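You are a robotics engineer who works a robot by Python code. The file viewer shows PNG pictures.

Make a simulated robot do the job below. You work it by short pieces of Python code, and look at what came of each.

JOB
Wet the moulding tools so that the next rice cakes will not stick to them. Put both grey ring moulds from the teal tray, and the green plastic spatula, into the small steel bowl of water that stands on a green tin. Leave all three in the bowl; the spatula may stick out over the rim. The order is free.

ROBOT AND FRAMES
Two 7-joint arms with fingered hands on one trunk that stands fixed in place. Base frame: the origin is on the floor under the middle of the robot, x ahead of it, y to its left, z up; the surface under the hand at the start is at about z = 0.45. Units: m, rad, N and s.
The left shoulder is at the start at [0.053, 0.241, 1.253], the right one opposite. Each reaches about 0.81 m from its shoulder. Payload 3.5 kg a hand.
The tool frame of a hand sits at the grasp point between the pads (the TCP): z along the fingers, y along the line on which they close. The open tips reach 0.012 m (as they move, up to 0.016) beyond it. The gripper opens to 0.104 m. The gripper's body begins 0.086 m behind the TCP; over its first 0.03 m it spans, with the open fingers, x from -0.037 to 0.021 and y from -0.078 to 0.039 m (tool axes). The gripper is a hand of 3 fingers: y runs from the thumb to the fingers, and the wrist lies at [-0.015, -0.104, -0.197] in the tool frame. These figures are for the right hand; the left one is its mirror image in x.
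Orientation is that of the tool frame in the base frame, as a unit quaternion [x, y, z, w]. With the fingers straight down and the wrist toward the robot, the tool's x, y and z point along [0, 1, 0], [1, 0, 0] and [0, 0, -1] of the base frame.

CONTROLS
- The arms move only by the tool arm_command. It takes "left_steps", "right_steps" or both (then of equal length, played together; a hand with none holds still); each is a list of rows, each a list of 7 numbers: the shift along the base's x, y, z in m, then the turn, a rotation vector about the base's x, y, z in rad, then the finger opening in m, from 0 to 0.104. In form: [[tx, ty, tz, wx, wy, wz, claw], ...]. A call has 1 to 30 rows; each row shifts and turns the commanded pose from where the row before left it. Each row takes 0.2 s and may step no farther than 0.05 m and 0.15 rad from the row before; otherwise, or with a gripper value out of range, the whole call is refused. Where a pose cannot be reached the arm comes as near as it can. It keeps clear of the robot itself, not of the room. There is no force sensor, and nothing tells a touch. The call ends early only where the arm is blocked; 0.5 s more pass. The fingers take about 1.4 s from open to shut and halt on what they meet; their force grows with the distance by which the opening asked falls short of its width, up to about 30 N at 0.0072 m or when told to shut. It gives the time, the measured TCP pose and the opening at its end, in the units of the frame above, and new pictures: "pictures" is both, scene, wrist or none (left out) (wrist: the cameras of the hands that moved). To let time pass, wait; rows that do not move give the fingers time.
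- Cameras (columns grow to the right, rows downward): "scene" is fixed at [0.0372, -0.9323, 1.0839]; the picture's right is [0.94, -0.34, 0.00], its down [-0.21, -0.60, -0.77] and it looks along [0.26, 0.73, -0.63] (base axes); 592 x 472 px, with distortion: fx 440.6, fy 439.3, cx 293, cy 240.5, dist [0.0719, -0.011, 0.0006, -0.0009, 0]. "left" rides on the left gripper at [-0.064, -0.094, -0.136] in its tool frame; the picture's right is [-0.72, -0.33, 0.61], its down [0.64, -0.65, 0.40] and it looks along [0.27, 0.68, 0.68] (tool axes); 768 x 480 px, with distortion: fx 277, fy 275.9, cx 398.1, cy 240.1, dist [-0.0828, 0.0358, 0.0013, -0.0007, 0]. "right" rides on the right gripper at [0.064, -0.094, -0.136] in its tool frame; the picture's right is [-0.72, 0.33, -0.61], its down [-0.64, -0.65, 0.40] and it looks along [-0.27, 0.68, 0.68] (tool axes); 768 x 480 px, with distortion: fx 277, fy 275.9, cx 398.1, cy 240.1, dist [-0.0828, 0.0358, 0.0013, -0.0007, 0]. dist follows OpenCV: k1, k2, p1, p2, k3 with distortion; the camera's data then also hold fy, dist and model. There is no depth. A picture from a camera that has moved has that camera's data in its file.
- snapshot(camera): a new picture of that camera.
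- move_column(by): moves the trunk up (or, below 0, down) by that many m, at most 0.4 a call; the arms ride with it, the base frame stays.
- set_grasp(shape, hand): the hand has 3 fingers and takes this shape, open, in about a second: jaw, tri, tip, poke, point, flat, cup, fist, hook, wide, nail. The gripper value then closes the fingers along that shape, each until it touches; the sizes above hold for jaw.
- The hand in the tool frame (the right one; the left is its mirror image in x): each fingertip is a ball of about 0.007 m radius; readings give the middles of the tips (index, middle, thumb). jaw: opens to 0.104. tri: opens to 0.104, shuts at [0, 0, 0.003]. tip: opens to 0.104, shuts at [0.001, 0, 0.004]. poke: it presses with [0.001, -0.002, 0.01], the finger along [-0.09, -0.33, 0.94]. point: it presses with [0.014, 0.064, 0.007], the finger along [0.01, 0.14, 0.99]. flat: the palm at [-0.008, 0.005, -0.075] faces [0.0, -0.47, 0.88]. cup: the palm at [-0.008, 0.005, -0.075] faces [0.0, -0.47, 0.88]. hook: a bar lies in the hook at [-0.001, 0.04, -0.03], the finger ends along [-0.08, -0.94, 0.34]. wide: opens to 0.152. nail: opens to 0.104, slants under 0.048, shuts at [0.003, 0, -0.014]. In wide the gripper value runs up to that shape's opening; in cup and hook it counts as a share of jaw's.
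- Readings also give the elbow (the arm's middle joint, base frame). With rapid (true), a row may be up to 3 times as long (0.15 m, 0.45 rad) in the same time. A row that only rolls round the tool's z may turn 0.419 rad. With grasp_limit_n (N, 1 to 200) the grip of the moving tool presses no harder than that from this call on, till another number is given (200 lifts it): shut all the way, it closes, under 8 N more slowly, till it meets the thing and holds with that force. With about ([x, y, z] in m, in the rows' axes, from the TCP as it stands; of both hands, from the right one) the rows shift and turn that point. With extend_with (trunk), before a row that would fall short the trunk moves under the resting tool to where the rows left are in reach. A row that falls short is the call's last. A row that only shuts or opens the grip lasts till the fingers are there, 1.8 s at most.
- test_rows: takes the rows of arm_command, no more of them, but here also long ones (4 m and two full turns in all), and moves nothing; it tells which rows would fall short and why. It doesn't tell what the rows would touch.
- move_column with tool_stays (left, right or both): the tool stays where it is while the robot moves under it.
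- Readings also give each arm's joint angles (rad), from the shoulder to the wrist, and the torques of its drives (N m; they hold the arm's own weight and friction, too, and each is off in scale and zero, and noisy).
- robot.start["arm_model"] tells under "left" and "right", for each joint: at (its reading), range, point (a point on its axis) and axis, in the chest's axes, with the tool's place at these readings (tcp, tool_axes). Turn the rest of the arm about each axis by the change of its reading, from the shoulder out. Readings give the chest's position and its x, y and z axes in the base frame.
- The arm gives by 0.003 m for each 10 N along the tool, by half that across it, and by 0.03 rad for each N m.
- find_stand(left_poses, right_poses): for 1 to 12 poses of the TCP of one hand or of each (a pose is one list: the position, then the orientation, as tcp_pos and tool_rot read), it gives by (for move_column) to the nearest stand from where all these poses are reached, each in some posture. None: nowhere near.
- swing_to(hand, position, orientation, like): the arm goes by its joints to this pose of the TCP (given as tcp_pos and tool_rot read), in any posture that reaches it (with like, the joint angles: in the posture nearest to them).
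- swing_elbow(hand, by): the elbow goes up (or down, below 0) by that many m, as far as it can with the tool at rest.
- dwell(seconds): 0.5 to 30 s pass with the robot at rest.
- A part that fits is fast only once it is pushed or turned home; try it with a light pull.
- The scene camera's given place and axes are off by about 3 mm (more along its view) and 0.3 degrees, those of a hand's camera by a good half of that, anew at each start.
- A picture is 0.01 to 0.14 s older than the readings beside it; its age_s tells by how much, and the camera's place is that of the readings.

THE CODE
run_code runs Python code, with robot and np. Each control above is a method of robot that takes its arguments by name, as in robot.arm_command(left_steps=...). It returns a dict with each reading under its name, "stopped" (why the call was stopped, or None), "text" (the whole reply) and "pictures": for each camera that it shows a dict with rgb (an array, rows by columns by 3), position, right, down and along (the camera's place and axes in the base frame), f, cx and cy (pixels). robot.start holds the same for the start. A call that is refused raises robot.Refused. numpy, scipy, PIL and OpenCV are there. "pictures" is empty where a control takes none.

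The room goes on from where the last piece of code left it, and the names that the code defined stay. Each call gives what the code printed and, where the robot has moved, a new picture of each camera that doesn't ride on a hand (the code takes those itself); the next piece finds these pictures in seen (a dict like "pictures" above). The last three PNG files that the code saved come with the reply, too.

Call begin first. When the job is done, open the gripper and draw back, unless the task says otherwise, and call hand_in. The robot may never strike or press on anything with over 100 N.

Request:
begin()

```text
The code runs in /workdir/runs/start0.
time: 0.0
left_tcp_pos: [0.283, -0.0216, 0.7825]
left_tool_rot: [0.707, 0.708, 0.0, 0.0]
left_opening: 0.1035
left_shape: jaw
left_fingertips: [[-0.006, 0.0575, 0.0029], [0.0107, 0.0594, 0.0035], [0.0, -0.0583, 0.0018]]
left_joint angles: [0.25, 0.164, -1.3, 1.878, -0.426, -1.583, 1.271]
left_joint torques: [3.03, -3.03, 0.77, 3.45, -0.38, 0.19, 0.1]
left_elbow: [0.1063, 0.2619, 0.9554]
right_tcp_pos: [0.3908, -0.4223, 0.7881]
right_tool_rot: [0.708, 0.707, 0.0, 0.001]
right_opening: 0.1037
right_shape: jaw
right_fingertips: [[0.0054, 0.0573, 0.0034], [-0.0109, 0.0588, 0.004], [0.0002, -0.0591, 0.0021]]
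right_joint angles: [-0.204, 0.602, 0.185, 1.799, 0.641, -0.922, -0.024]
right_joint torques: [3.35, 6.98, 3.58, 4.46, 0.04, 0.61, -0.03]
right_elbow: [0.0109, -0.4176, 1.0077]
trunk travel left (down, up): [-0.349, 0.405]
chest position: [0.0334, 0.0004, 1.2546]
chest axes: [[0.9958, 0.0002, -0.0914], [-0.0002, 1.0, 0.0], [0.0914, 0.0, 0.9958]]
at 0 s; pictures: scene
```

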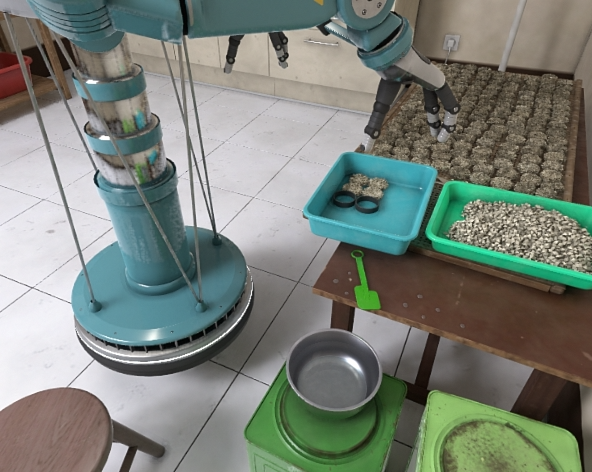

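```python
from PIL import Image
import cv2, json
print({k:v for k,v in robot.start.items() if k not in('pictures',)})
def save(p,name,scale=1,crop=None):
    im=Image.fromarray(p['rgb'])
    if crop: im=im.crop(crop)
    if scale!=1: im=im.resize((int(im.width*scale),int(im.height*scale)),Image.BICUBIC)
    im.save(name)
S={}
for c in ['scene','left','right']:
    r=robot.snapshot(camera=c)
    S[c]=r['pictures'][c]
    print({k:v for k,v in S[c].items() if k!='rgb'})
save(S['scene'],'s.png',4,(270,130,480,430))
save(S['left'],'l.png',1.5)
save(S['right'],'r.png',1.5)
```

```text
{'stopped': None, 'text': 'time: 0.0\nleft_tcp_pos: [0.283, -0.0216, 0.7825]\nleft_tool_rot: [0.707, 0.708, 0.0, 0.0]\nleft_opening: 0.1035\nleft_shape: jaw\nleft_fingertips: [[-0.006, 0.0575, 0.0029], [0.0107, 0.0594, 0.0035], [0.0, -0.0583, 0.0018]]\nleft_joint angles: [0.25, 0.164, -1.3, 1.878, -0.426, -1.583, 1.271]\nleft_joint torques: [3.03, -3.03, 0.77, 3.45, -0.38, 0.19, 0.1]\nleft_elbow: [0.1063, 0.2619, 0.9554]\nright_tcp_pos: [0.3908, -0.4223, 0.7881]\nright_tool_rot: [0.708, 0.707, 0.0, 0.001]\nright_opening: 0.1037\nright_shape: jaw\nright_fingertips: [[0.0054, 0.0573, 0.0034], [-0.0109, 0.0588, 0.004], [0.0002, -0.0591, 0.0021]]\nright_joint angles: [-0.204, 0.602, 0.185, 1.799, 0.641, -0.922, -0.024]\nright_joint torques: [3.35, 6.98, 3.58, 4.46, 0.04, 0.61, -0.03]\nright_elbow: [0.0109, -0.4176, 1.0077]\ntrunk travel left (down, up): [-0.349, 0.405]\nchest position: [0.0334, 0.0004, 1.2546]\nchest axes: [[0.9958, 0.0002, -0.0914], [-0.0002, 1.0, 0.0], [0.0914, 0.0, 0.9958]]', 'time': 0.0, 'left_tcp_pos': [0.283, -0.0216, 0.7825], 'left_tool_rot': [0.707, 0.708, 0.0, 0.0], 'left_opening': 0.1035, 'left_shape': 'jaw', 'left_fingertips': [[-0.006, 0.0575, 0.0029], [0.0107, 0.0594,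 0.0035], [0.0, -0.0583, 0.0018]], 'left_joint angles': [0.25, 0.164, -1.3, 1.878, -0.426, -1.583, 1.271], 'left_joint torques': [3.03, -3.03, 0.77, 3.45, -0.38, 0.19, 0.1], 'left_elbow': [0.1063, 0.2619, 0.9554], 'right_tcp_pos': [0.3908, -0.4223, 0.7881], 'right_tool_rot': [0.708, 0.707, 0.0, 0.001], 'right_opening': 0.1037, 'right_shape': 'jaw', 'right_fingertips': [[0.0054, 0.0573, 0.0034], [-0.0109, 0.0588, 0.004], [0.0002, -0.0591, 0.0021]], 'right_joint angles': [-0.204, 0.602, 0.185, 1.799, 0.641, -0.922, -0.024], 'right_joint torques': [3.35, 6.98, 3.58, 4.46, 0.04, 0.61, -0.03], 'right_elbow': [0.0109, -0.4176, 1.0077], 'trunk travel left (down, up)': [-0.349, 0.405], 'chest position': [0.0334, 0.0004, 1.2546], 'chest axes': [[0.9958, 0.0002, -0.0914], [-0.0002, 1.0, 0.0], [0.0914, 0.0, 0.9958]], 'arm_model': {'left': {'at': [0.24888, 0.16458, -1.29957, 1.8785, -0.42586, -1.58214, 1.27147], 'range': [[-1.15192, 2.96706], [-0.40143, 2.56563], [-2.56563, 2.56563], [0.03491, 2.51327], [-2.86234, 2.86234], [-2.00713, 2.00713], [-3.00197, 3.00197]], 'point': [[0.02, 0.1735, 0.0], [0.02, 0.2405, 0.0], [0.042, 0.2553, -0.0865], [0.1019, 0.2626, -0.2909], [0.1299, 0.1737, -0.2994], [0.1698, -0.0071, -0.2603], [0.2068, -0.0071, -0.301]], 'axis': [[0.0, -1.0, 0.0], [0.9692, 0.0, 0.2463], [-0.243, -0.1639, 0.9561], [-0.9229, -0.2643, -0.2798], [-0.211, 0.9554, -0.2066], [-0.7075, -0.2951, -0.6422], [-0.672, -0.0002, 0.7405]], 'slides': [False, False, False, False, False, False, False], 'tcp': [0.2918, -0.0222, -0.4472], 'tool_axes': [[-0.0003, 1.0, 0.0], [0.9958, 0.0003, 0.0911], [0.0911, 0.0, -0.9958]]}, 'right': {'at': [-0.2049, 0.60249, 0.18483, 1.79891, 0.64019, -0.92101, -0.02409], 'range': [[-1.15192, 2.96706], [-0.40143, 2.56563], [-2.56563, 2.56563], [0.03491, 2.51327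], [-2.86234, 2.86234], [-2.00713, 2.00713], [-3.00197, 3.00197]], 'point': [[0.02, -0.1735, 0.0], [0.02, -0.2405, 0.0], [0.0048, -0.2918, -0.073], [-0.0023, -0.4158, -0.2461], [0.0882, -0.4343, -0.2616], [0.2767, -0.438, -0.2451], [0.3137, -0.438, -0.2858]], 'axis': [[0.0, -1.0, 0.0], [-0.9791, 0.0, 0.2034], [-0.1676, -0.5667, -0.8067], [-0.0665, -0.8099, 0.5827], [0.996, -0.0192, 0.087], [-0.018, -0.9997, -0.0152], [0.672, -0.0008, -0.7405]], 'slides': [False, False, False, False, False, False, False], 'tcp': [0.3987, -0.4231, -0.432], 'tool_axes': [[0.0002, 1.0, -0.0009], [0.9958, -0.0001, 0.0911], [0.0911, -0.001, -0.9958]]}}}
{'position': array([ 0.0372, -0.9323,  1.0839]), 'right': array([ 0.941 , -0.3384,  0.    ]), 'down': array([-0.2143, -0.596 , -0.7738]), 'along': array([ 0.2619,  0.7282, -0.6334]), 'f': 440.6, 'cx': 293.0, 'cy': 240.5, 'fy': 439.3, 'dist': array([ 0.0719, -0.011 ,  0.0006, -0.0009,  0.    ]), 'model': 'radial', 'age_s': 0.042}
{'position': array([ 0.1877, -0.0866,  0.9201]), 'right': array([-0.3265, -0.7194, -0.6131]), 'down': array([-0.6526,  0.6407, -0.4044]), 'along': array([ 0.6837,  0.2682, -0.6787]), 'f': 277.0, 'cx': 398.1, 'cy': 240.1, 'fy': 275.9, 'dist': array([-0.0828,  0.0358,  0.0013, -0.0007,  0.    ]), 'model': 'radial', 'age_s': 0.033}
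{'position': array([ 0.2971, -0.3599,  0.9245]), 'right': array([ 0.3253, -0.7185,  0.6147]), 'down': array([-0.6533, -0.6408, -0.4032]), 'along': array([ 0.6836, -0.2704, -0.6779]), 'f': 277.0, 'cx': 398.1, 'cy': 240.1, 'fy': 275.9, 'dist': array([-0.0828,  0.0358,  0.0013, -0.0007,  0.    ]), 'model': 'radial', 'age_s': 0.021}
at 0 s; pictures: s.png, l.png, r.png
```

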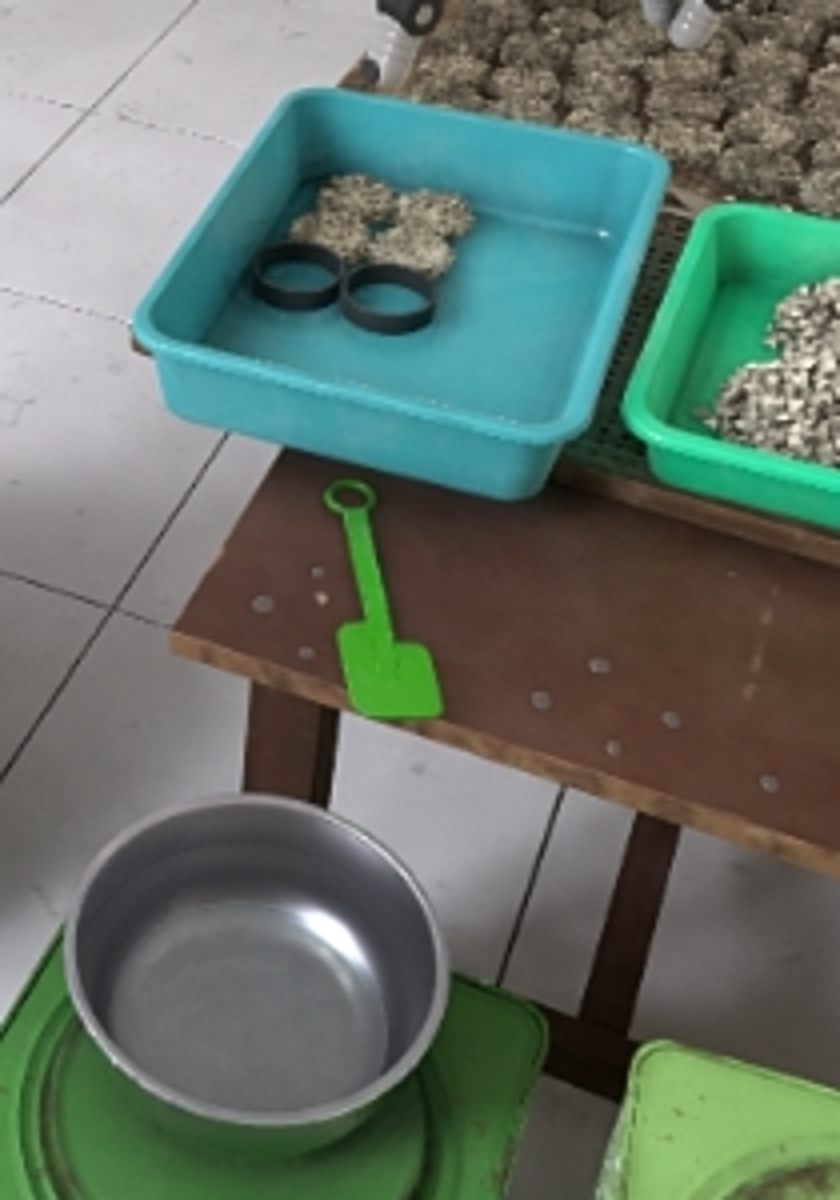

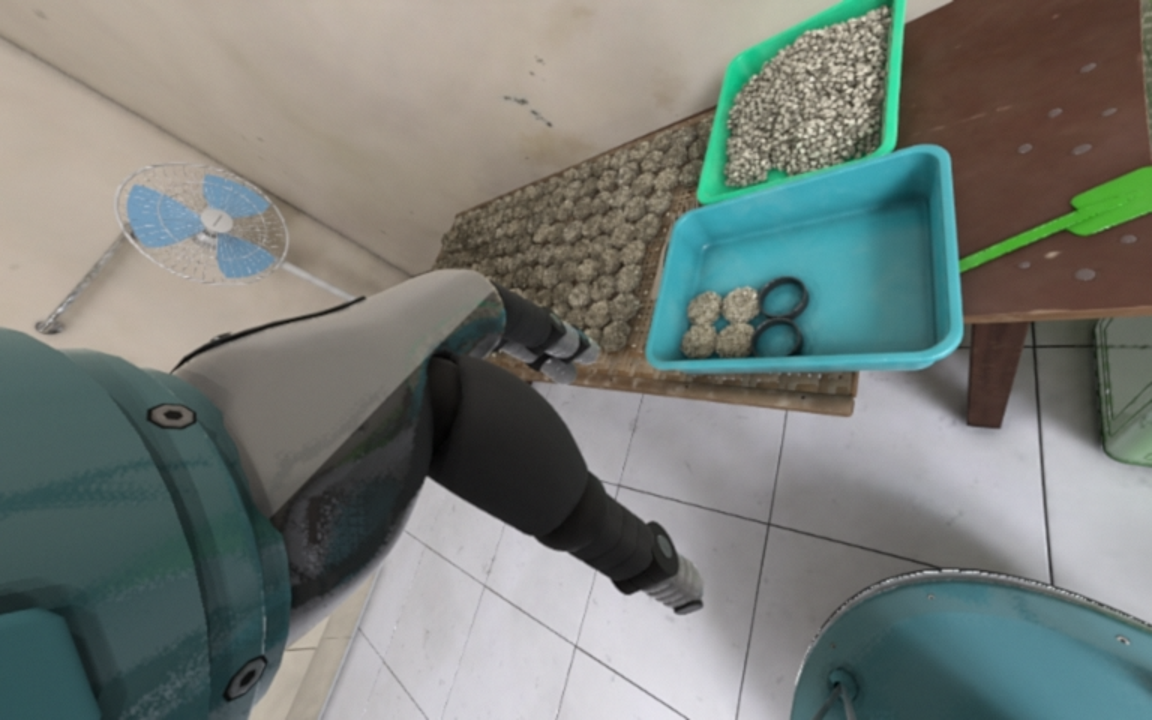

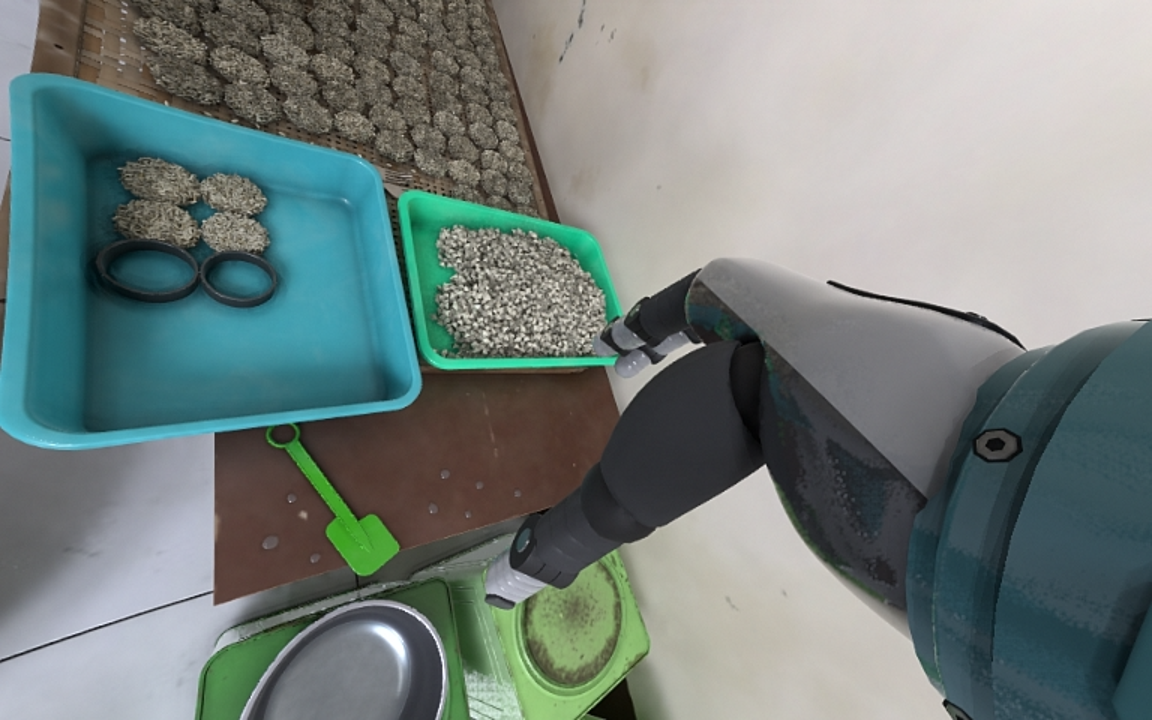

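```python
from scipy.spatial.transform import Rotation as Rot
from scipy.optimize import least_squares
from PIL import ImageDraw
def K(p): return np.array([[p['f'],0,p['cx']],[0,p['fy'],p['cy']],[0,0,1.]])
def Rm(p):
    R=np.array([p['right'],p['down'],p['along']]); U,_,Vt=np.linalg.svd(R); return U@Vt
def ray(p,u,v):
    x=cv2.undistortPointsIter(np.array([[[u,v]]],float),K(p),np.array(p['dist'],float),None,None,(3,100,1e-9))[0,0]
    d=Rm(p).T@np.array([x[0],x[1],1.]); return np.array(p['position']),d/np.linalg.norm(d)
def proj(p,X):
    X=np.atleast_2d(np.array(X,float)); c=(X-p['position'])@Rm(p).T
    uv,_=cv2.projectPoints(c,np.zeros(3),np.zeros(3),K(p),np.array(p['dist'],float)); return uv[:,0]
def onz(p,u,v,z):
    o,d=ray(p,u,v); return o+d*(z-o[2])/d[2]
def tri(obs):
    A=np.zeros((3,3));b=np.zeros(3)
    rs=[ray(*o) for o in obs]
    for o,d in rs:
        M=np.eye(3)-np.outer(d,d);A+=M;b+=M@o
    X=np.linalg.solve(A,b)
    return X.round(4),[round(float(np.linalg.norm(np.cross(X-o,d))),4) for o,d in rs]
def zoom(p,name,box,s,pts=None,step=10,lines=None):
    x0,y0,x1,y1=box
    im=Image.fromarray(p['rgb']).crop(box).resize((int((x1-x0)*s),int((y1-y0)*s)),Image.BICUBIC)
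    d=ImageDraw.Draw(im)
    for x in range((x0//step+1)*step,x1,step):
        X=(x-x0+.5)*s; d.line([X,0,X,6],fill='yellow'); 
        if (x//step)%2==0: d.text((X-8,7),str(x),fill='yellow')
    for y in range((y0//step+1)*step,y1,step):
        Y=(y-y0+.5)*s; d.line([0,Y,6,Y],fill='yellow'); 
        if (y//step)%2==0: d.text((8,Y-5),str(y),fill='yellow')
    if pts is not None:
        for u,v in proj(p,pts):
            X=(u-x0+.5)*s;Y=(v-y0+.5)*s
            d.ellipse([X-1.5,Y-1.5,X+1.5,Y+1.5],fill='red')
    im.save(name)
sc,L,R=S['scene'],S['left'],S['right']
def fz(x,y,box,s): return (box[0]+x/s-.5, box[1]+y/s-.5)
bs=(270,130)
def A(x,y): return (sc,)+fz(x,y,bs,4)
def Bl(x,y): return (L,)+fz(x,y,(0,0),1.5)
def Br(x,y): return (R,)+fz(x,y,(0,0),1.5)
print('ring1',tri([A(297,267),Bl(778,338),Br(147,266)]))
print('ring2',tri([A(389,288),Bl(784,297),Br(238,276)]))
print('loop',tri([A(349,496),Br(283,435)]))
print('neck',tri([A(378,632),Bl(1077,217),Br(346,518)]))
print('tablecorner',tri([A(170,632),Br(214,604)]))
print('drop',tri([A(262,604),Bl(1085,274),Br(269,543)]))
print('drop',tri([A(541,700),Bl(1082,149),Br(433,509)]))
print('tray c near R',tri([A(570,430),Bl(942,152),Br(414,398)]))
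print('tray c far R',tri([A(660,158),Bl(684,216),Br(372,165)]))
print('tray c far L',tri([A(300,92),Bl(652,362),Br(18,80)]))
print('tray c near L',tri([A(143,332),Bl(950,350),Br(15,432)]))
zoom(R,'r.png',(40,90,220,220),6)
zoom(R,'r2.png',(120,260,330,480),5)
```

```text
ring1 (array([ 0.4579, -0.1246,  0.4876]), [0.0023, 0.0019, 0.0037])
ring2 (array([ 0.4995, -0.164 ,  0.4856]), [0.0019, 0.0021, 0.0022])
loop (array([ 0.4154, -0.2923,  0.4492]), [0.0004, 0.0004])
neck (array([ 0.3828, -0.3911,  0.4516]), [0.0017, 0.0028, 0.0037])
tablecorner (array([ 0.2874, -0.3502,  0.4426]), [0.0001, 0.0001])
drop (array([ 0.3374, -0.3514,  0.4484]), [0.001, 0.0013, 0.0018])
drop (array([ 0.4369, -0.4563,  0.4474]), [0.0008, 0.0011, 0.0016])
tray c near R (array([ 0.489 , -0.3641,  0.5267]), [0.0056, 0.0058, 0.0018])
tray c far R (array([ 0.6864, -0.15  ,  0.5309]), [0.0018, 0.0023, 0.0037])
tray c far L (array([0.5135, 0.0033, 0.5304]), [0.0032, 0.0017, 0.0044])
tray c near L (array([ 0.3228, -0.2092,  0.5297]), [0.0036, 0.0034, 0.0053])
at 0 s; pictures: r.png, r2.png
```

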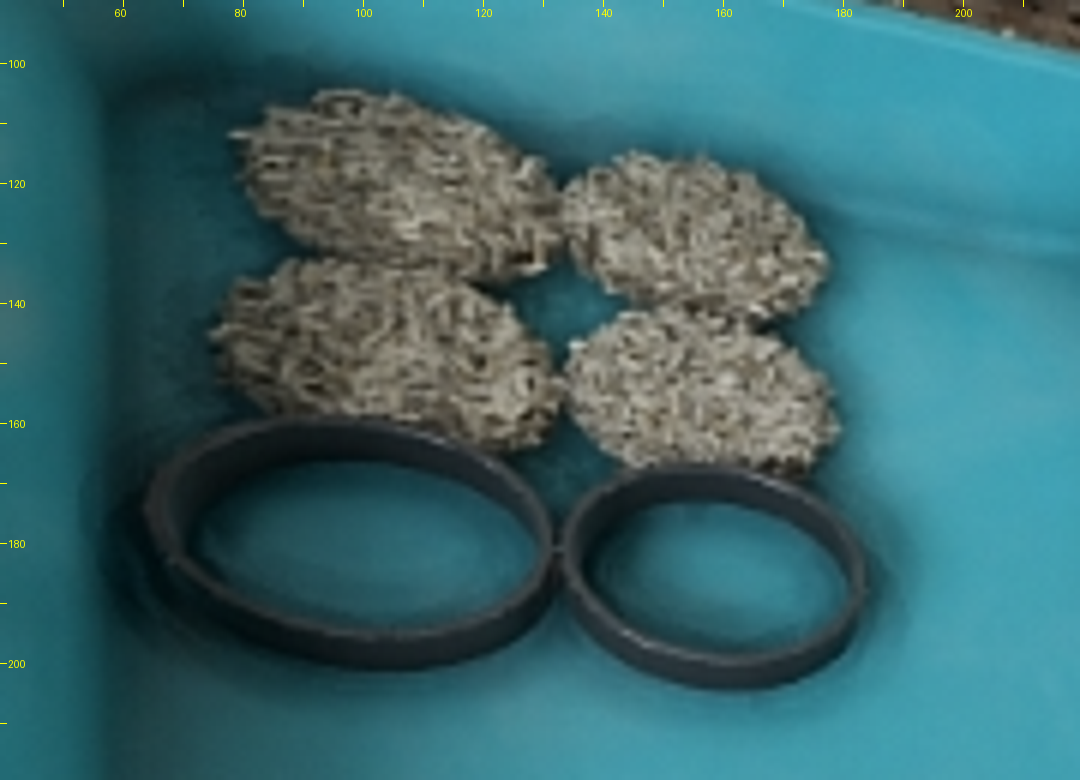

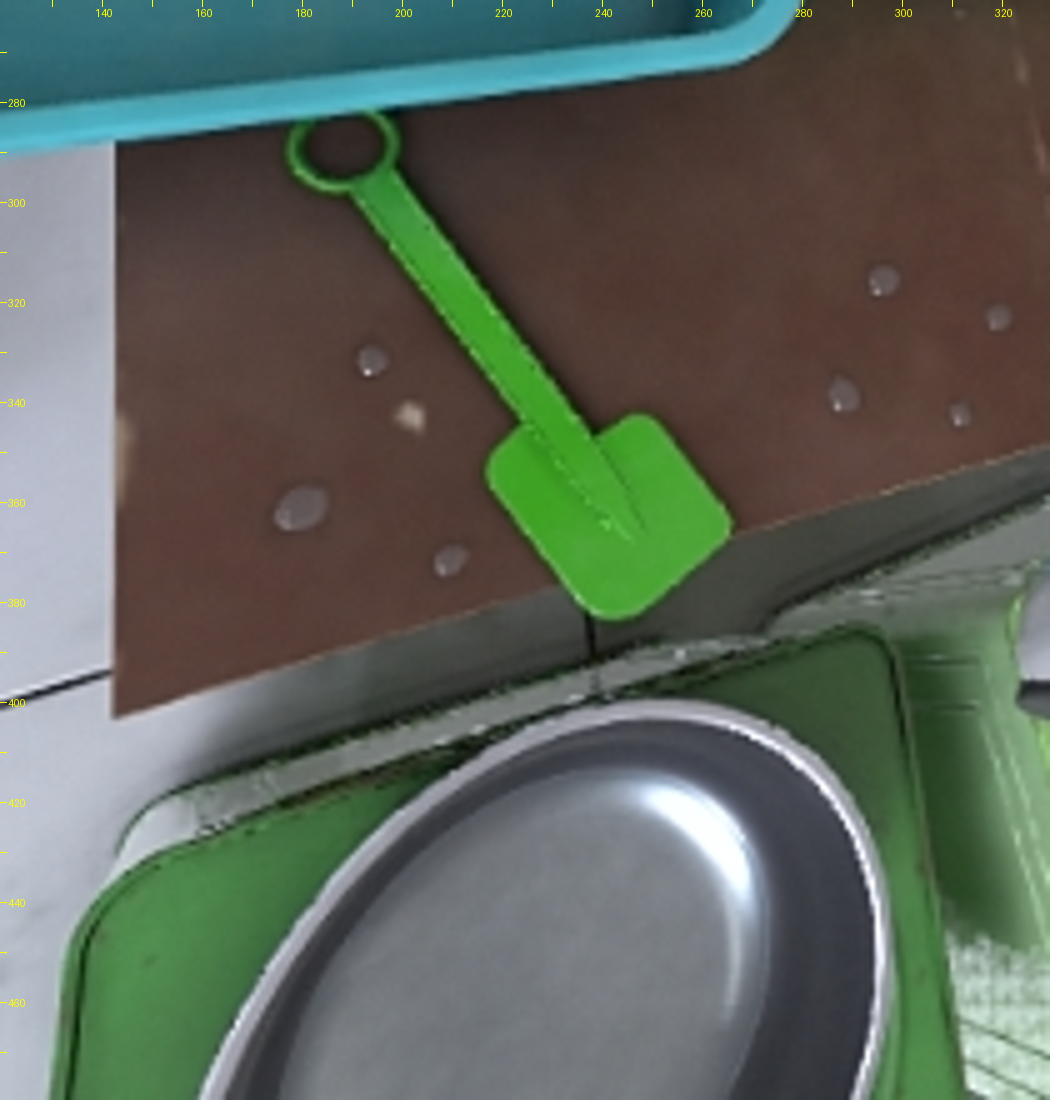

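```python
def fitcirc(obs,x0):
    def f(x):
        return [np.linalg.norm(onz(p,u,v,x[2])[:2]-x[:2])-x[3] for p,u,v in obs]
    s=least_squares(f,x0); return s.x.round(4),np.abs(s.fun).max().round(4)
def circ(c,n=48):
    t=np.linspace(0,2*np.pi,n,endpoint=False); return np.c_[c[0]+c[3]*np.cos(t),c[1]+c[3]*np.sin(t),np.full(n,c[2])]
def C(x,y): return (R,)+fz(x,y,(120,260),5)
bowl_obs=[A(250,793),A(65,945),A(450,975),A(270,1127),A(130,825),A(390,845),A(400,1080),A(120,1062),C(660,698),C(893,950),C(197,1098),C(400,810),C(820,760),C(868,1098),C(280,940)]
bowl,e=fitcirc(bowl_obs,[.25,-.5,.4,.09]);print(bowl,e)
def D(x,y): return (R,)+fz(x,y,(40,90),6)
r1=[D(145,505),D(340,415),D(557,548),D(390,640),D(230,605),D(480,452),D(210,440),A(297,241),A(250,265),A(344,268),A(297,293)]
r2=[D(558,548),D(700,463),D(868,575),D(735,662),D(620,635),D(820,500),A(389,262),A(342,287),A(437,290),A(389,316)]
c1,e=fitcirc(r1,[.46,-.12,.49,.03]);print(c1,e)
c2,e=fitcirc(r2,[.5,-.16,.49,.03]);print(c2,e)
zoom(sc,'s.png',(230,310,430,472),5,circ(bowl))
zoom(sc,'s2.png',(300,150,440,260),8,np.r_[circ(c1,16),circ(c2,16)])
zoom(L,'l.png',(420,90,768,260),4,np.r_[circ(c1,16),circ(c2,16)])
for q in [C(343,148),C(380,180),C(560,430),C(485,470),C(645,412),C(733,525),C(615,620)]:
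    print(onz(*q,0.451).round(4))
```

```text
[ 0.2682 -0.5062  0.3978  0.0867] 0.0014
[ 0.4626 -0.1192  0.4813  0.0287] 0.0007
[ 0.5037 -0.1606  0.482   0.0288] 0.0008
[ 0.415  -0.2919  0.451 ]
[ 0.4134 -0.3053  0.451 ]
[ 0.3841 -0.3897  0.451 ]
[ 0.366  -0.3803  0.451 ]
[ 0.4002 -0.406   0.451 ]
[ 0.387  -0.4473  0.451 ]
[ 0.351  -0.4344  0.451 ]
at 0 s; pictures: s.png, s2.png, l.png
```

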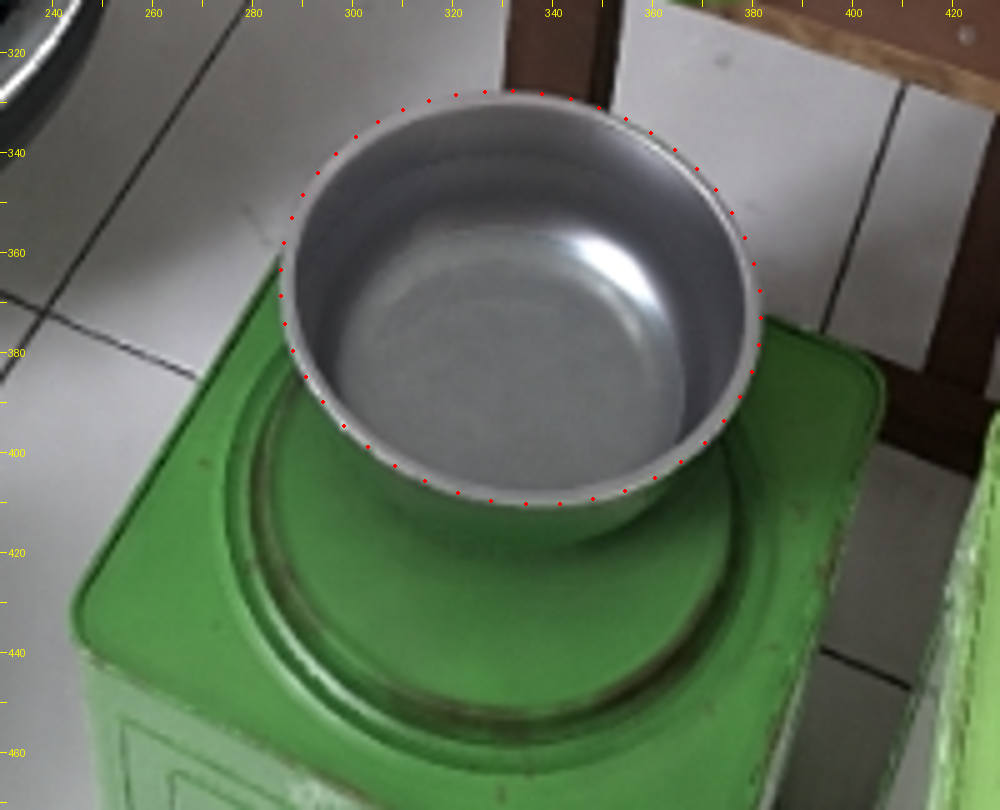

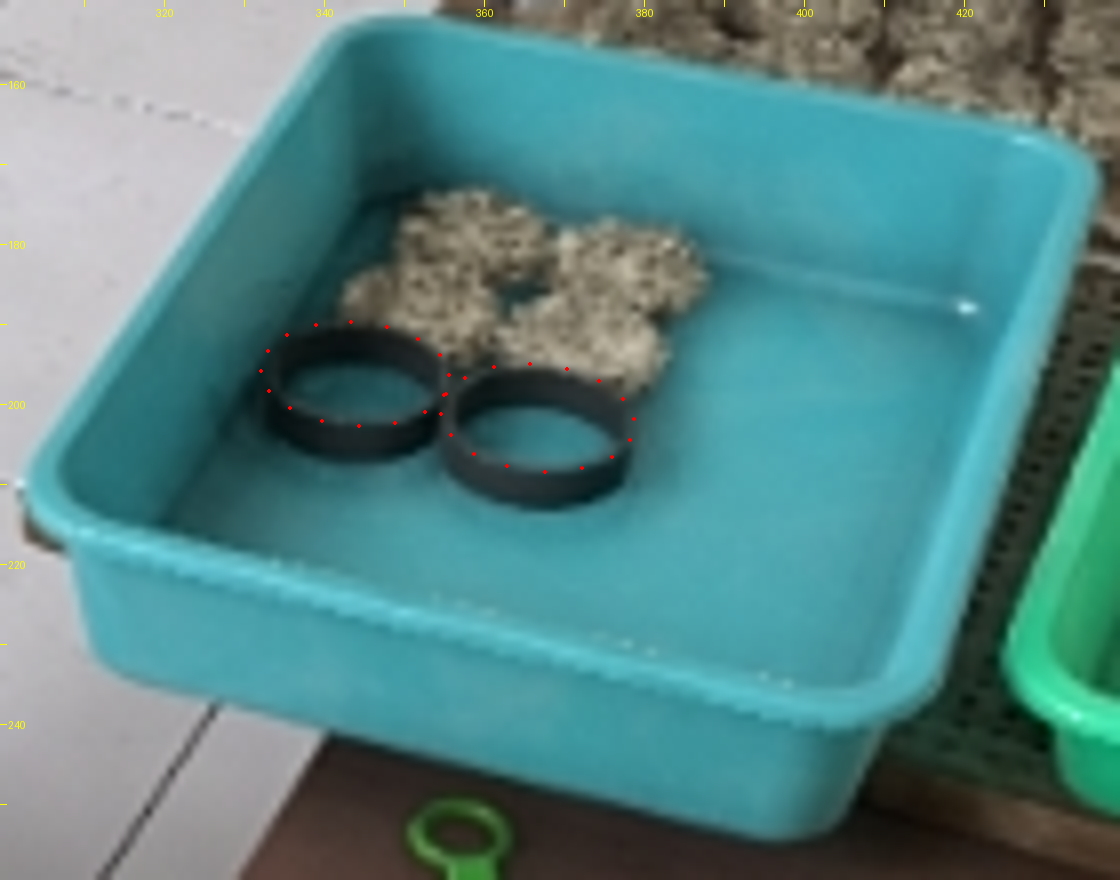

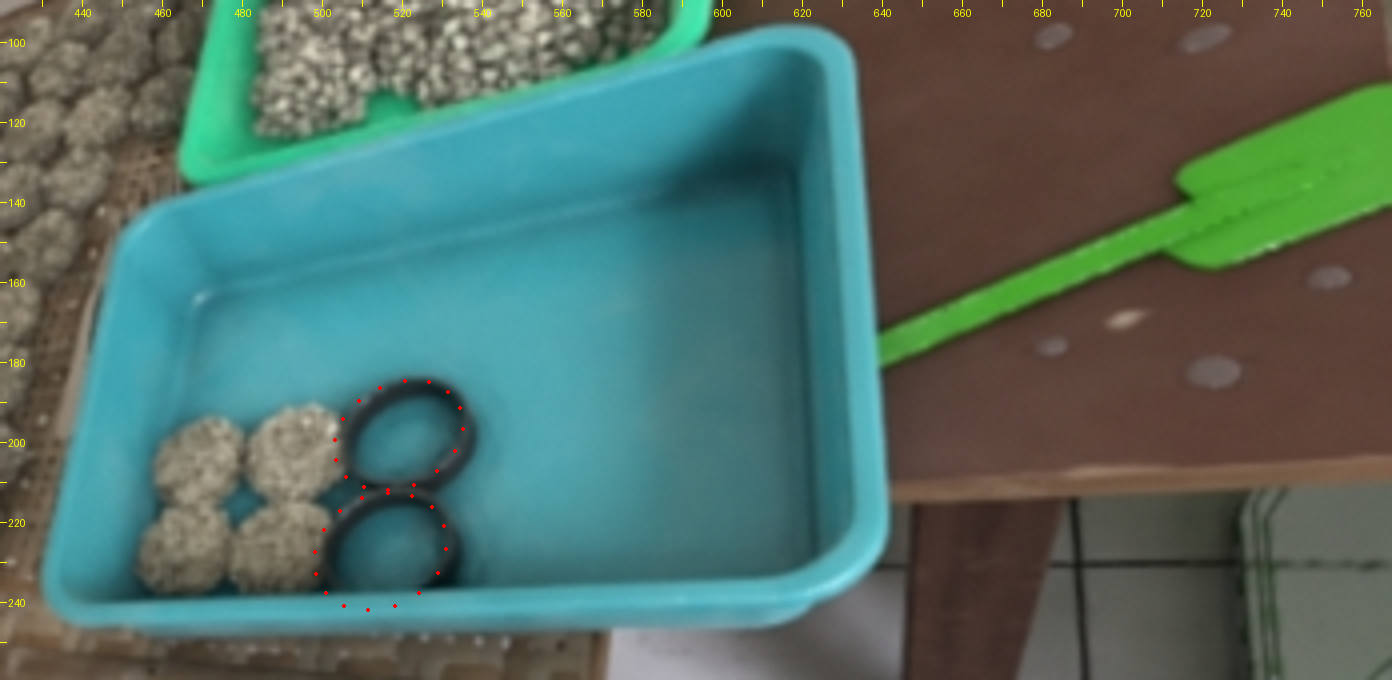

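```python
R0=Rot.from_quat([2**-.5,2**-.5,0,0])
def ori(yaw,tilt=0,pitch=0):
    # yaw about base z; tilt about tool y; pitch about tool x (deg)
    return Rot.from_euler('z',yaw,degrees=True)*R0*Rot.from_euler('y',tilt,degrees=True)*Rot.from_euler('x',pitch,degrees=True)
def pose(p,r): return [float(x) for x in p]+[float(x) for x in r.as_quat()]
ps=[pose([.485,-.18,.48],ori(48)),pose([.445,-.14,.48],ori(60)),pose([.445,-.14,.62],ori(60)),pose([.389,-.375,.455],ori(-17)),pose([.268,-.506,.34],ori(0)),pose([.268,-.506,.34],ori(48)),pose([.268,-.506,.37],ori(-17,30)),pose([.268,-.506,.37],ori(-17,-30))]
r=robot.find_stand(right_poses=ps);print(r['text'])
for q in ps:
    print(robot.find_stand(right_poses=[q])['text'])
print(ori(-17,30).as_matrix().round(2))
```

```text
by: -0.3
by: -0.3
by: -0.2
by: -0.1
by: -0.2
by: -0.3
by: -0.3
by: -0.3
by: -0.3
[[ 0.25  0.96  0.15]
 [ 0.83 -0.29  0.48]
 [ 0.5   0.   -0.87]]
at 0 s; pictures: scene
```

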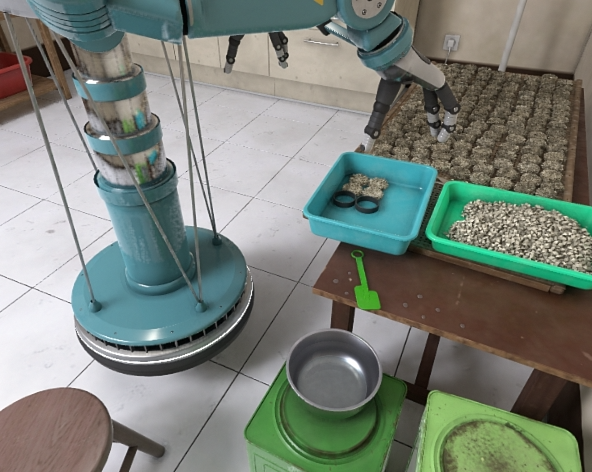

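```python
st=dict(robot.start)
cmd={h:(np.array(st[h+'_tcp_pos']),Rot.from_quat(st[h+'_tool_rot'])) for h in('left','right')}
grip={'left':.104,'right':.104}
def upd(r,sync=False):
    global st
    st=r
    if sync:
        for h in cmd:
            if h+'_tcp_pos' in r: cmd[h]=(np.array(r[h+'_tcp_pos']),Rot.from_quat(r[h+'_tool_rot']))
def show(r,h='right'):
    print('t',r['time'],'stopped',r['stopped'],'pos',r[h+'_tcp_pos'],'rot',r[h+'_tool_rot'],'open',r[h+'_opening'],'\n  q',r[h+'_joint angles'],'tau',r[h+'_joint torques'],'elbow',r[h+'_elbow'])
def rows_to(h,p=None,r=None,g=None,step=.03,astep=.1):
    p0,r0=cmd[h]
    p=p0 if p is None else np.array(p,float); r=r0 if r is None else r
    g=grip[h] if g is None else g
    w=(r*r0.inv()).as_rotvec(); d=p-p0
    n=int(max(1,np.ceil(np.linalg.norm(d)/step),np.ceil(np.linalg.norm(w)/astep)))
    return [[float(x) for x in np.r_[d/n,w/n,g]]]*n,p,r,g
def go(p=None,r=None,g=None,h='right',step=.03,astep=.1,pics=None,quiet=False,**kw):
    rows,p,r,g=rows_to(h,p,r,g,step,astep)
    for i in range(0,len(rows),30):
        a={h+'_steps':rows[i:i+30]}
        if pics: a['pictures']=pics
        res=robot.arm_command(**a,**kw)
        if res['stopped']: break
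    grip[h]=g
    cmd[h]=(p,r); upd(res,sync=bool(res['stopped']))
    if not quiet or res['stopped']: show(res,h)
    if res['stopped']: print(res['text'])
    return res
def test(p=None,r=None,h='right'):
    rows,_,_,_=rows_to(h,p,r,None,.05,.15)
    print(robot.test_rows(**{h+'_steps':rows})['text'])
def snap(c): return robot.snapshot(camera=c)['pictures'][c]
test([.32,.17,.93],h='left')
r=go([.32,.17,.93],h='left')
print(r['text'])
r=robot.move_column(by=-.1);upd(r,True);print(r['text'])
```

```text
left hand would fall short: row 1, 2, 3, 4, 5 (row 1: the arm would meet the robot's body; short by 0.046 m and 0.0 rad; the last pose is in reach with the trunk moved by 0.05 m; with extend_with the robot looks for a place from which the rows are in reach)
left fingertips at the last pose, as now bent (base frame): [[0.378, 0.163, 0.928], [0.379, 0.18, 0.927], [0.261, 0.169, 0.929]]
t 0.5 stopped None pos [0.2841, -0.0186, 0.7848] rot [0.707, 0.708, 0.0, 0.0] open 0.1035 
  q [0.25, 0.173, -1.295, 1.892, -0.422, -1.587, 1.267] tau [3.54, -2.62, 0.81, 3.67, -0.34, 0.13, 0.06] elbow [0.1075, 0.2628, 0.9571]
time: 0.5
left_tcp_pos: [0.2841, -0.0186, 0.7848]
left_tool_rot: [0.707, 0.708, 0.0, 0.0]
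left_opening: 0.1035
left_shape: jaw
left_fingertips: [[-0.006, 0.0575, 0.0029], [0.0107, 0.0594, 0.0035], [0.0, -0.0583, 0.0018]]
left_joint angles: [0.25, 0.173, -1.295, 1.892, -0.422, -1.587, 1.267]
left_joint torques: [3.54, -2.62, 0.81, 3.67, -0.34, 0.13, 0.06]
left_elbow: [0.1075, 0.2628, 0.9571]
left hand out of reach, approached as far as the arm can: row 1 (row 1: the arm would meet the robot's body; short by 0.024 m and 0.0 rad)
right_tcp_pos: [0.3907, -0.4223, 0.7881]
right_tool_rot: [0.708, 0.707, 0.0, 0.001]
right_opening: 0.1037
right_shape: jaw
right_fingertips: [[0.0054, 0.0573, 0.0034], [-0.0109, 0.0588, 0.004], [0.0002, -0.0591, 0.0021]]
right_joint angles: [-0.204, 0.602, 0.185, 1.799, 0.641, -0.922, -0.024]
right_joint torques: [3.88, 7.21, 3.69, 4.7, 0.02, 0.61, -0.05]
right_elbow: [0.0109, -0.4176, 1.0077]
left joints allow a turn about the tool's z of: [4.887, 0.0]
trunk travel left (down, up): [-0.349, 0.405]
chest position: [0.0334, 0.0005, 1.2546]
chest axes: [[0.9958, 0.0, -0.0915], [0.0, 1.0, -0.0001], [0.0915, 0.0001, 0.9958]]
time: 2.3
left_tcp_pos: [0.2726, -0.0192, 0.6685]
left_tool_rot: [0.707, 0.706, -0.025, -0.029]
left_opening: 0.1035
left_shape: jaw
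left_fingertips: [[-0.006, 0.0575, 0.0029], [0.0107, 0.0594, 0.0035], [0.0, -0.0583, 0.0018]]
left_joint angles: [0.194, 0.154, -1.244, 1.89, -0.471, -1.564, 1.211]
left_joint torques: [1.81, -3.11, 0.36, 3.4, -0.26, 0.23, 0.14]
left_elbow: [0.0962, 0.261, 0.8524]
right_tcp_pos: [0.3903, -0.4226, 0.6896]
right_tool_rot: [0.708, 0.707, 0.0, 0.001]
right_opening: 0.1037
right_shape: jaw
right_fingertips: [[0.0054, 0.0573, 0.0034], [-0.0109, 0.0588, 0.004], [0.0002, -0.0591, 0.0021]]
right_joint angles: [-0.271, 0.716, 0.161, 1.878, 0.646, -0.822, 0.115]
right_joint torques: [2.9, 6.8, 3.56, 3.78, -0.11, 0.69, -0.05]
right_elbow: [0.0089, -0.4418, 0.939]
trunk travel left (down, up): [-0.249, 0.505]
chest position: [0.0615, -0.0006, 1.1549]
chest axes: [[0.9853, 0.0, -0.1707], [0.0, 1.0, 0.0], [0.1707, 0.0, 0.9853]]
the left hand was carried 0.01 m aside
at 2 s; pictures: scene
```

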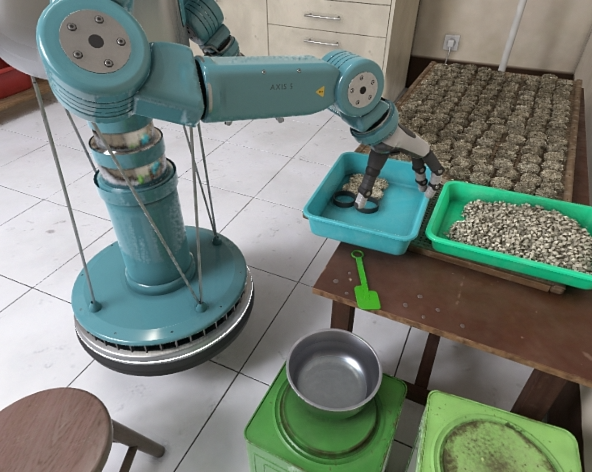

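```python
_go=go
def go(p=None,r=None,g=None,h='right',step=.03,astep=.1,pics=None,quiet=False,**kw):
    rows,p,r,g=rows_to(h,p,r,g,step,astep)
    for i in range(0,len(rows),30):
        a={h+'_steps':rows[i:i+30]}
        if pics: a['pictures']=pics
        res=robot.arm_command(**a,**kw)
        bad=bool(res['stopped']) or 'out of reach' in res['text'] or 'short' in res['text']
        if bad: break
    grip[h]=g
    cmd[h]=(p,r); upd(res,sync=bad)
    if not quiet or bad: show(res,h)
    if bad:
        print(res['text']); raise RuntimeError('move fell short or stopped')
    return res
for p,rr in [([.40,0.0,.70],None),([.40,.1,.75],None),([.42,.2,.8],ori(0)),([.38,.15,.70],ori(0)),([.40,.2,.8],ori(-20))]:
    print(p);test(p,rr,h='left')
```

```text
[0.4, 0.0, 0.7]
every row is in reach
left fingertips at the last pose, as now bent (base frame): [[0.458, -0.007, 0.691], [0.459, 0.01, 0.69], [0.342, -0.001, 0.701]]
[0.4, 0.1, 0.75]
every row is in reach
left fingertips at the last pose, as now bent (base frame): [[0.458, 0.093, 0.741], [0.459, 0.11, 0.74], [0.342, 0.099, 0.751]]
[0.42, 0.2, 0.8]
every row is in reach
left fingertips at the last pose, as now bent (base frame): [[0.479, 0.193, 0.795], [0.48, 0.21, 0.794], [0.362, 0.199, 0.797]]
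[0.38, 0.15, 0.7]
every row is in reach
left fingertips at the last pose, as now bent (base frame): [[0.439, 0.143, 0.695], [0.44, 0.16, 0.694], [0.322, 0.149, 0.697]]
[0.4, 0.2, 0.8]
every row is in reach
left fingertips at the last pose, as now bent (base frame): [[0.453, 0.173, 0.795], [0.46, 0.189, 0.794], [0.345, 0.219, 0.797]]
at 2 s; pictures: scene
```

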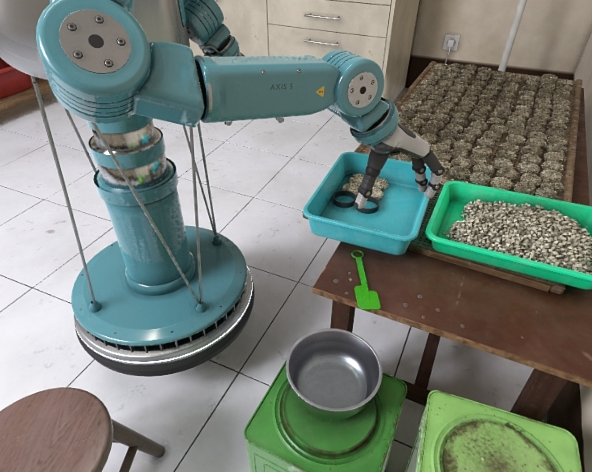

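```python
go([.48,.17,.76],ori(0),h='left')
r=robot.move_column(by=-.2,tool_stays='both');upd(r,True);print(r['text'])
save(snap('left'),'l.png',1.5);save(snap('right'),'r.png',1.5)
```

```text
t 4.9 stopped None pos [0.482, 0.167, 0.76] rot [0.707, 0.707, -0.005, 0.002] open 0.1035 
  q [0.517, 0.567, -0.749, 2.014, 0.183, -1.401, 0.867] tau [6.35, 2.14, 2.46, 3.14, -0.35, 0.35, 0.17] elbow [0.1907, 0.3864, 0.9078]
time: 7.9
left_tcp_pos: [0.4816, 0.167, 0.7616]
left_tool_rot: [0.707, 0.707, -0.004, 0.003]
left_opening: 0.1035
left_shape: jaw
left_fingertips: [[-0.006, 0.0575, 0.0029], [0.0107, 0.0594, 0.0035], [0.0, -0.0583, 0.0018]]
left_joint angles: [0.864, 0.532, -0.592, 2.47, 0.398, -2.009, 0.887]
left_joint torques: [6.4, 1.72, 1.98, 1.4, -0.35, 0.39, 0.08]
left_elbow: [0.2963, 0.381, 0.7761]
left hand out of reach, approached as far as the arm can: row 1
right_tcp_pos: [0.3904, -0.4237, 0.6895]
right_tool_rot: [0.708, 0.707, 0.0, 0.001]
right_opening: 0.1037
right_shape: jaw
right_fingertips: [[0.0054, 0.0573, 0.0034], [-0.0109, 0.0588, 0.004], [0.0002, -0.0591, 0.0021]]
right_joint angles: [-0.506, 0.815, 0.733, 2.386, 0.909, -1.105, 0.243]
right_joint torques: [0.67, 5.98, 3.92, 2.46, -0.19, 0.74, -0.06]
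right_elbow: [0.0107, -0.4701, 0.8574]
trunk travel left (down, up): [-0.099, 0.655]
chest position: [0.1234, -0.0011, 1.0036]
chest axes: [[0.94, 0.0, -0.341], [0.0, 1.0, 0.0], [0.341, 0.0, 0.94]]
at 8 s; pictures: scene, l.png, r.png
```

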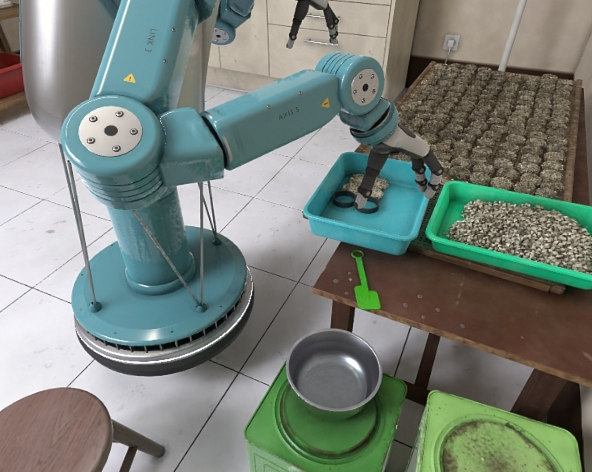

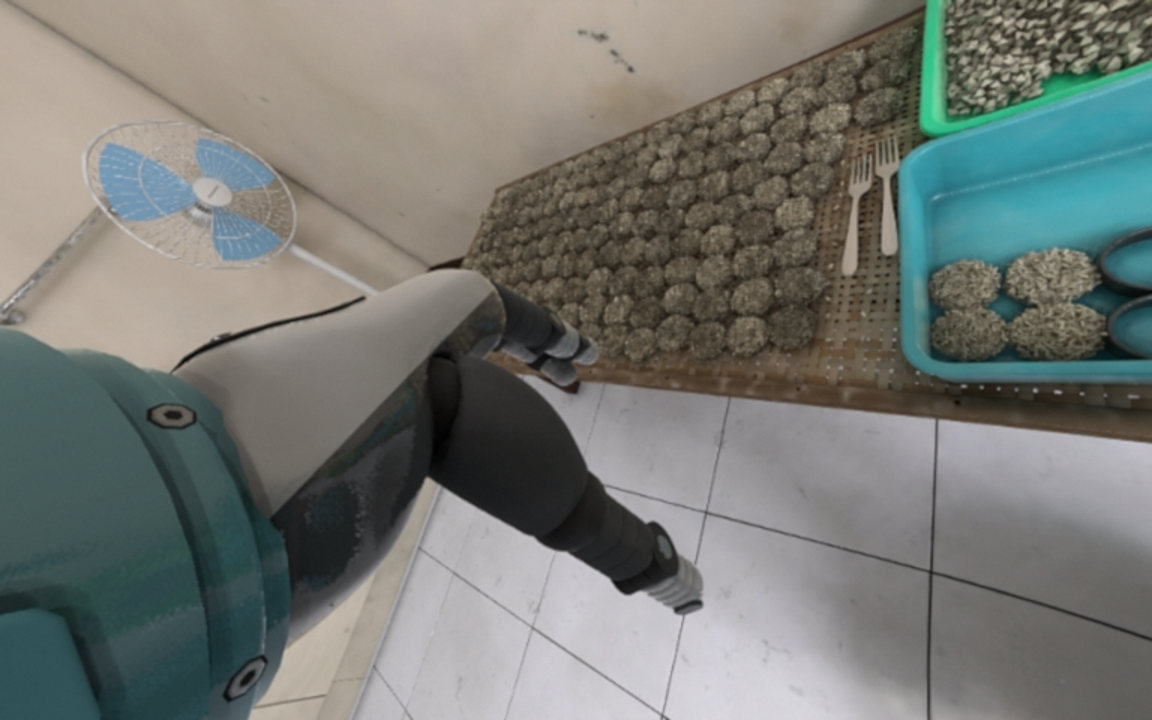

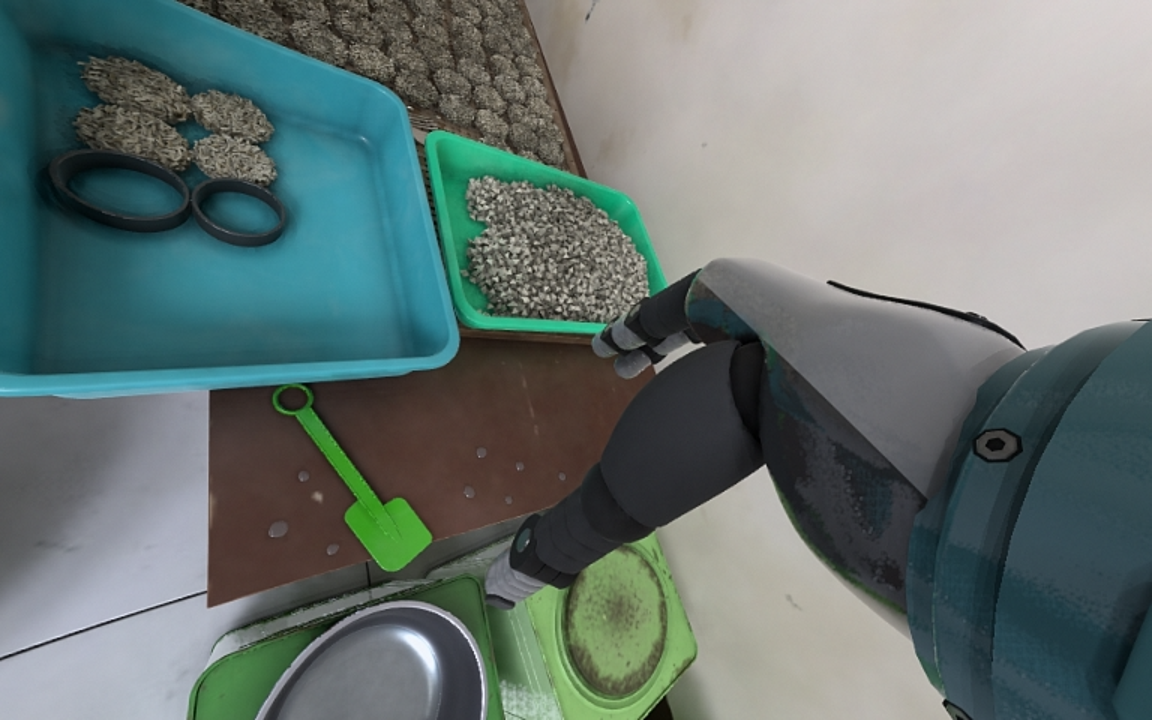

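```python
V=[R,snap('right')]
test([.485,-.18,.48],ori(48));test([.445,-.14,.48],ori(60));test([.268,-.506,.34],ori(0));test([.268,-.506,.34],ori(30));test([.268,-.506,.36],ori(-17,30))
go([.47,-.24,.61],ori(48),g=.03)
V.append(snap('right'));save(V[-1],'r.png',1.5)
```

```text
every row is in reach
right fingertips at the last pose, as now bent (base frame): [[0.519, -0.132, 0.476], [0.533, -0.143, 0.475], [0.446, -0.223, 0.477]]
every row is in reach
right fingertips at the last pose, as now bent (base frame): [[0.469, -0.086, 0.476], [0.484, -0.093, 0.475], [0.415, -0.19, 0.477]]
every row is in reach
right fingertips at the last pose, as now bent (base frame): [[0.326, -0.499, 0.336], [0.327, -0.516, 0.335], [0.209, -0.506, 0.337]]
every row is in reach
right fingertips at the last pose, as now bent (base frame): [[0.315, -0.471, 0.336], [0.325, -0.485, 0.335], [0.217, -0.535, 0.337]]
right hand would fall short: row 8 (row 8: the arm is stretched; short by 0.005 m and 0.0 rad; the last pose is in reach with the trunk moved by -0.05 m; with extend_with the robot looks for a place from which the rows are in reach)
right fingertips at the last pose, as now bent (base frame): [[0.325, -0.516, 0.359], [0.322, -0.53, 0.35], [0.212, -0.487, 0.357]]
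t 10.1 stopped None pos [0.4694, -0.2391, 0.6087] rot [0.36, 0.933, -0.002, -0.001] open 0.0319 
  q [0.386, 0.93, -0.398, 2.089, 0.991, -0.998, -0.23] tau [5.26, 6.93, 4.59, 3.84, 0.19, 0.66, -0.05] elbow [0.1786, -0.476, 0.8119]
at 10 s; pictures: scene, r.png
```

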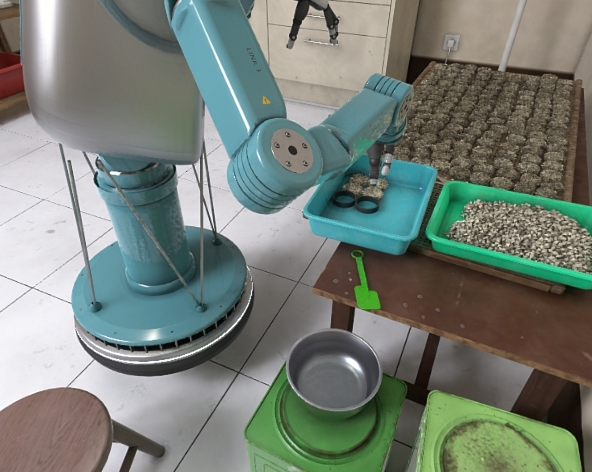

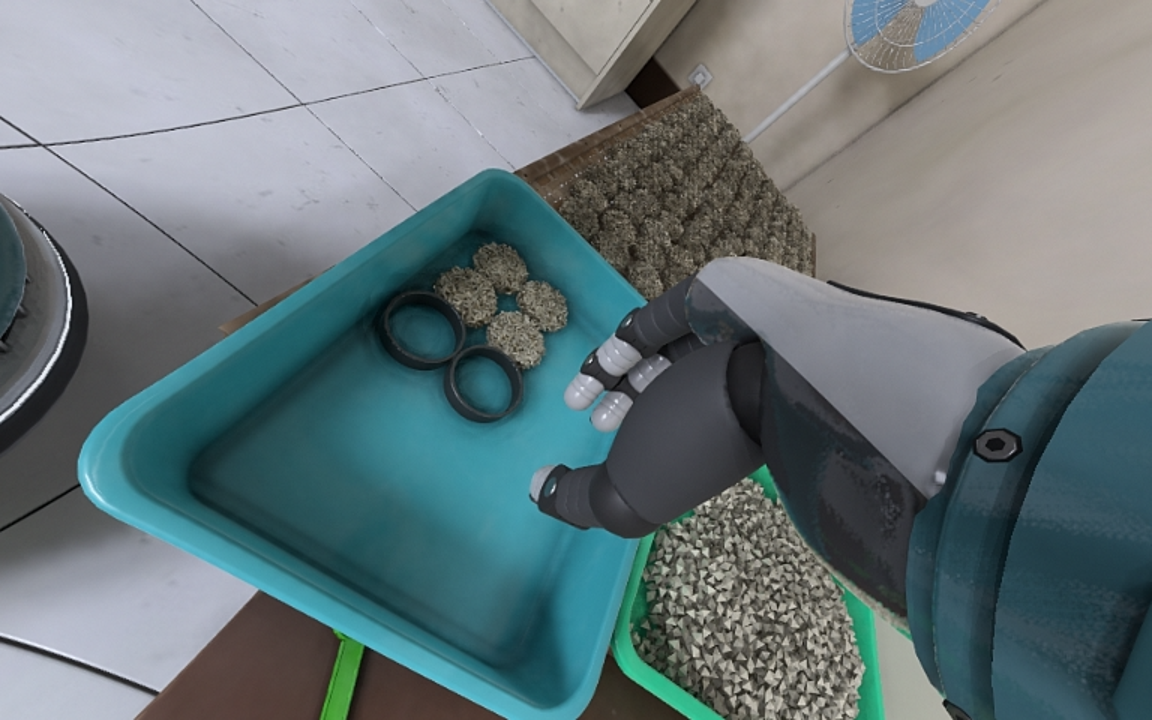

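```python
zoom(V[2],'a.png',(230,170,370,300),7,np.r_[circ(c1,16),circ(c2,16)])
al=np.array([np.cos(np.radians(48)),np.sin(np.radians(48)),0])
p=np.array([c2[0],c2[1],.53])-al*.027
go(p,step=.02)
V.append(snap('right'));save(V[-1],'r.png',1.5)
print(st['right_fingertips'])
zoom(V[3],'b.png',(230,190,450,380),5,np.r_[circ(c1,16),circ(c2,16)])
```

```text
t 11.7 stopped None pos [0.4864, -0.1796, 0.5297] rot [0.36, 0.933, -0.001, -0.001] open 0.0319 
  q [0.454, 0.667, -0.572, 1.857, 0.77, -0.932, -0.265] tau [6.29, 4.09, 3.4, 4.84, 0.06, 0.63, -0.03] elbow [0.1912, -0.4146, 0.755]
[[0.0059, 0.021, 0.0039], [-0.0113, 0.022, 0.0028], [-0.0003, -0.0228, 0.0036]]
at 12 s; pictures: scene, a.png, r.png, b.png
```

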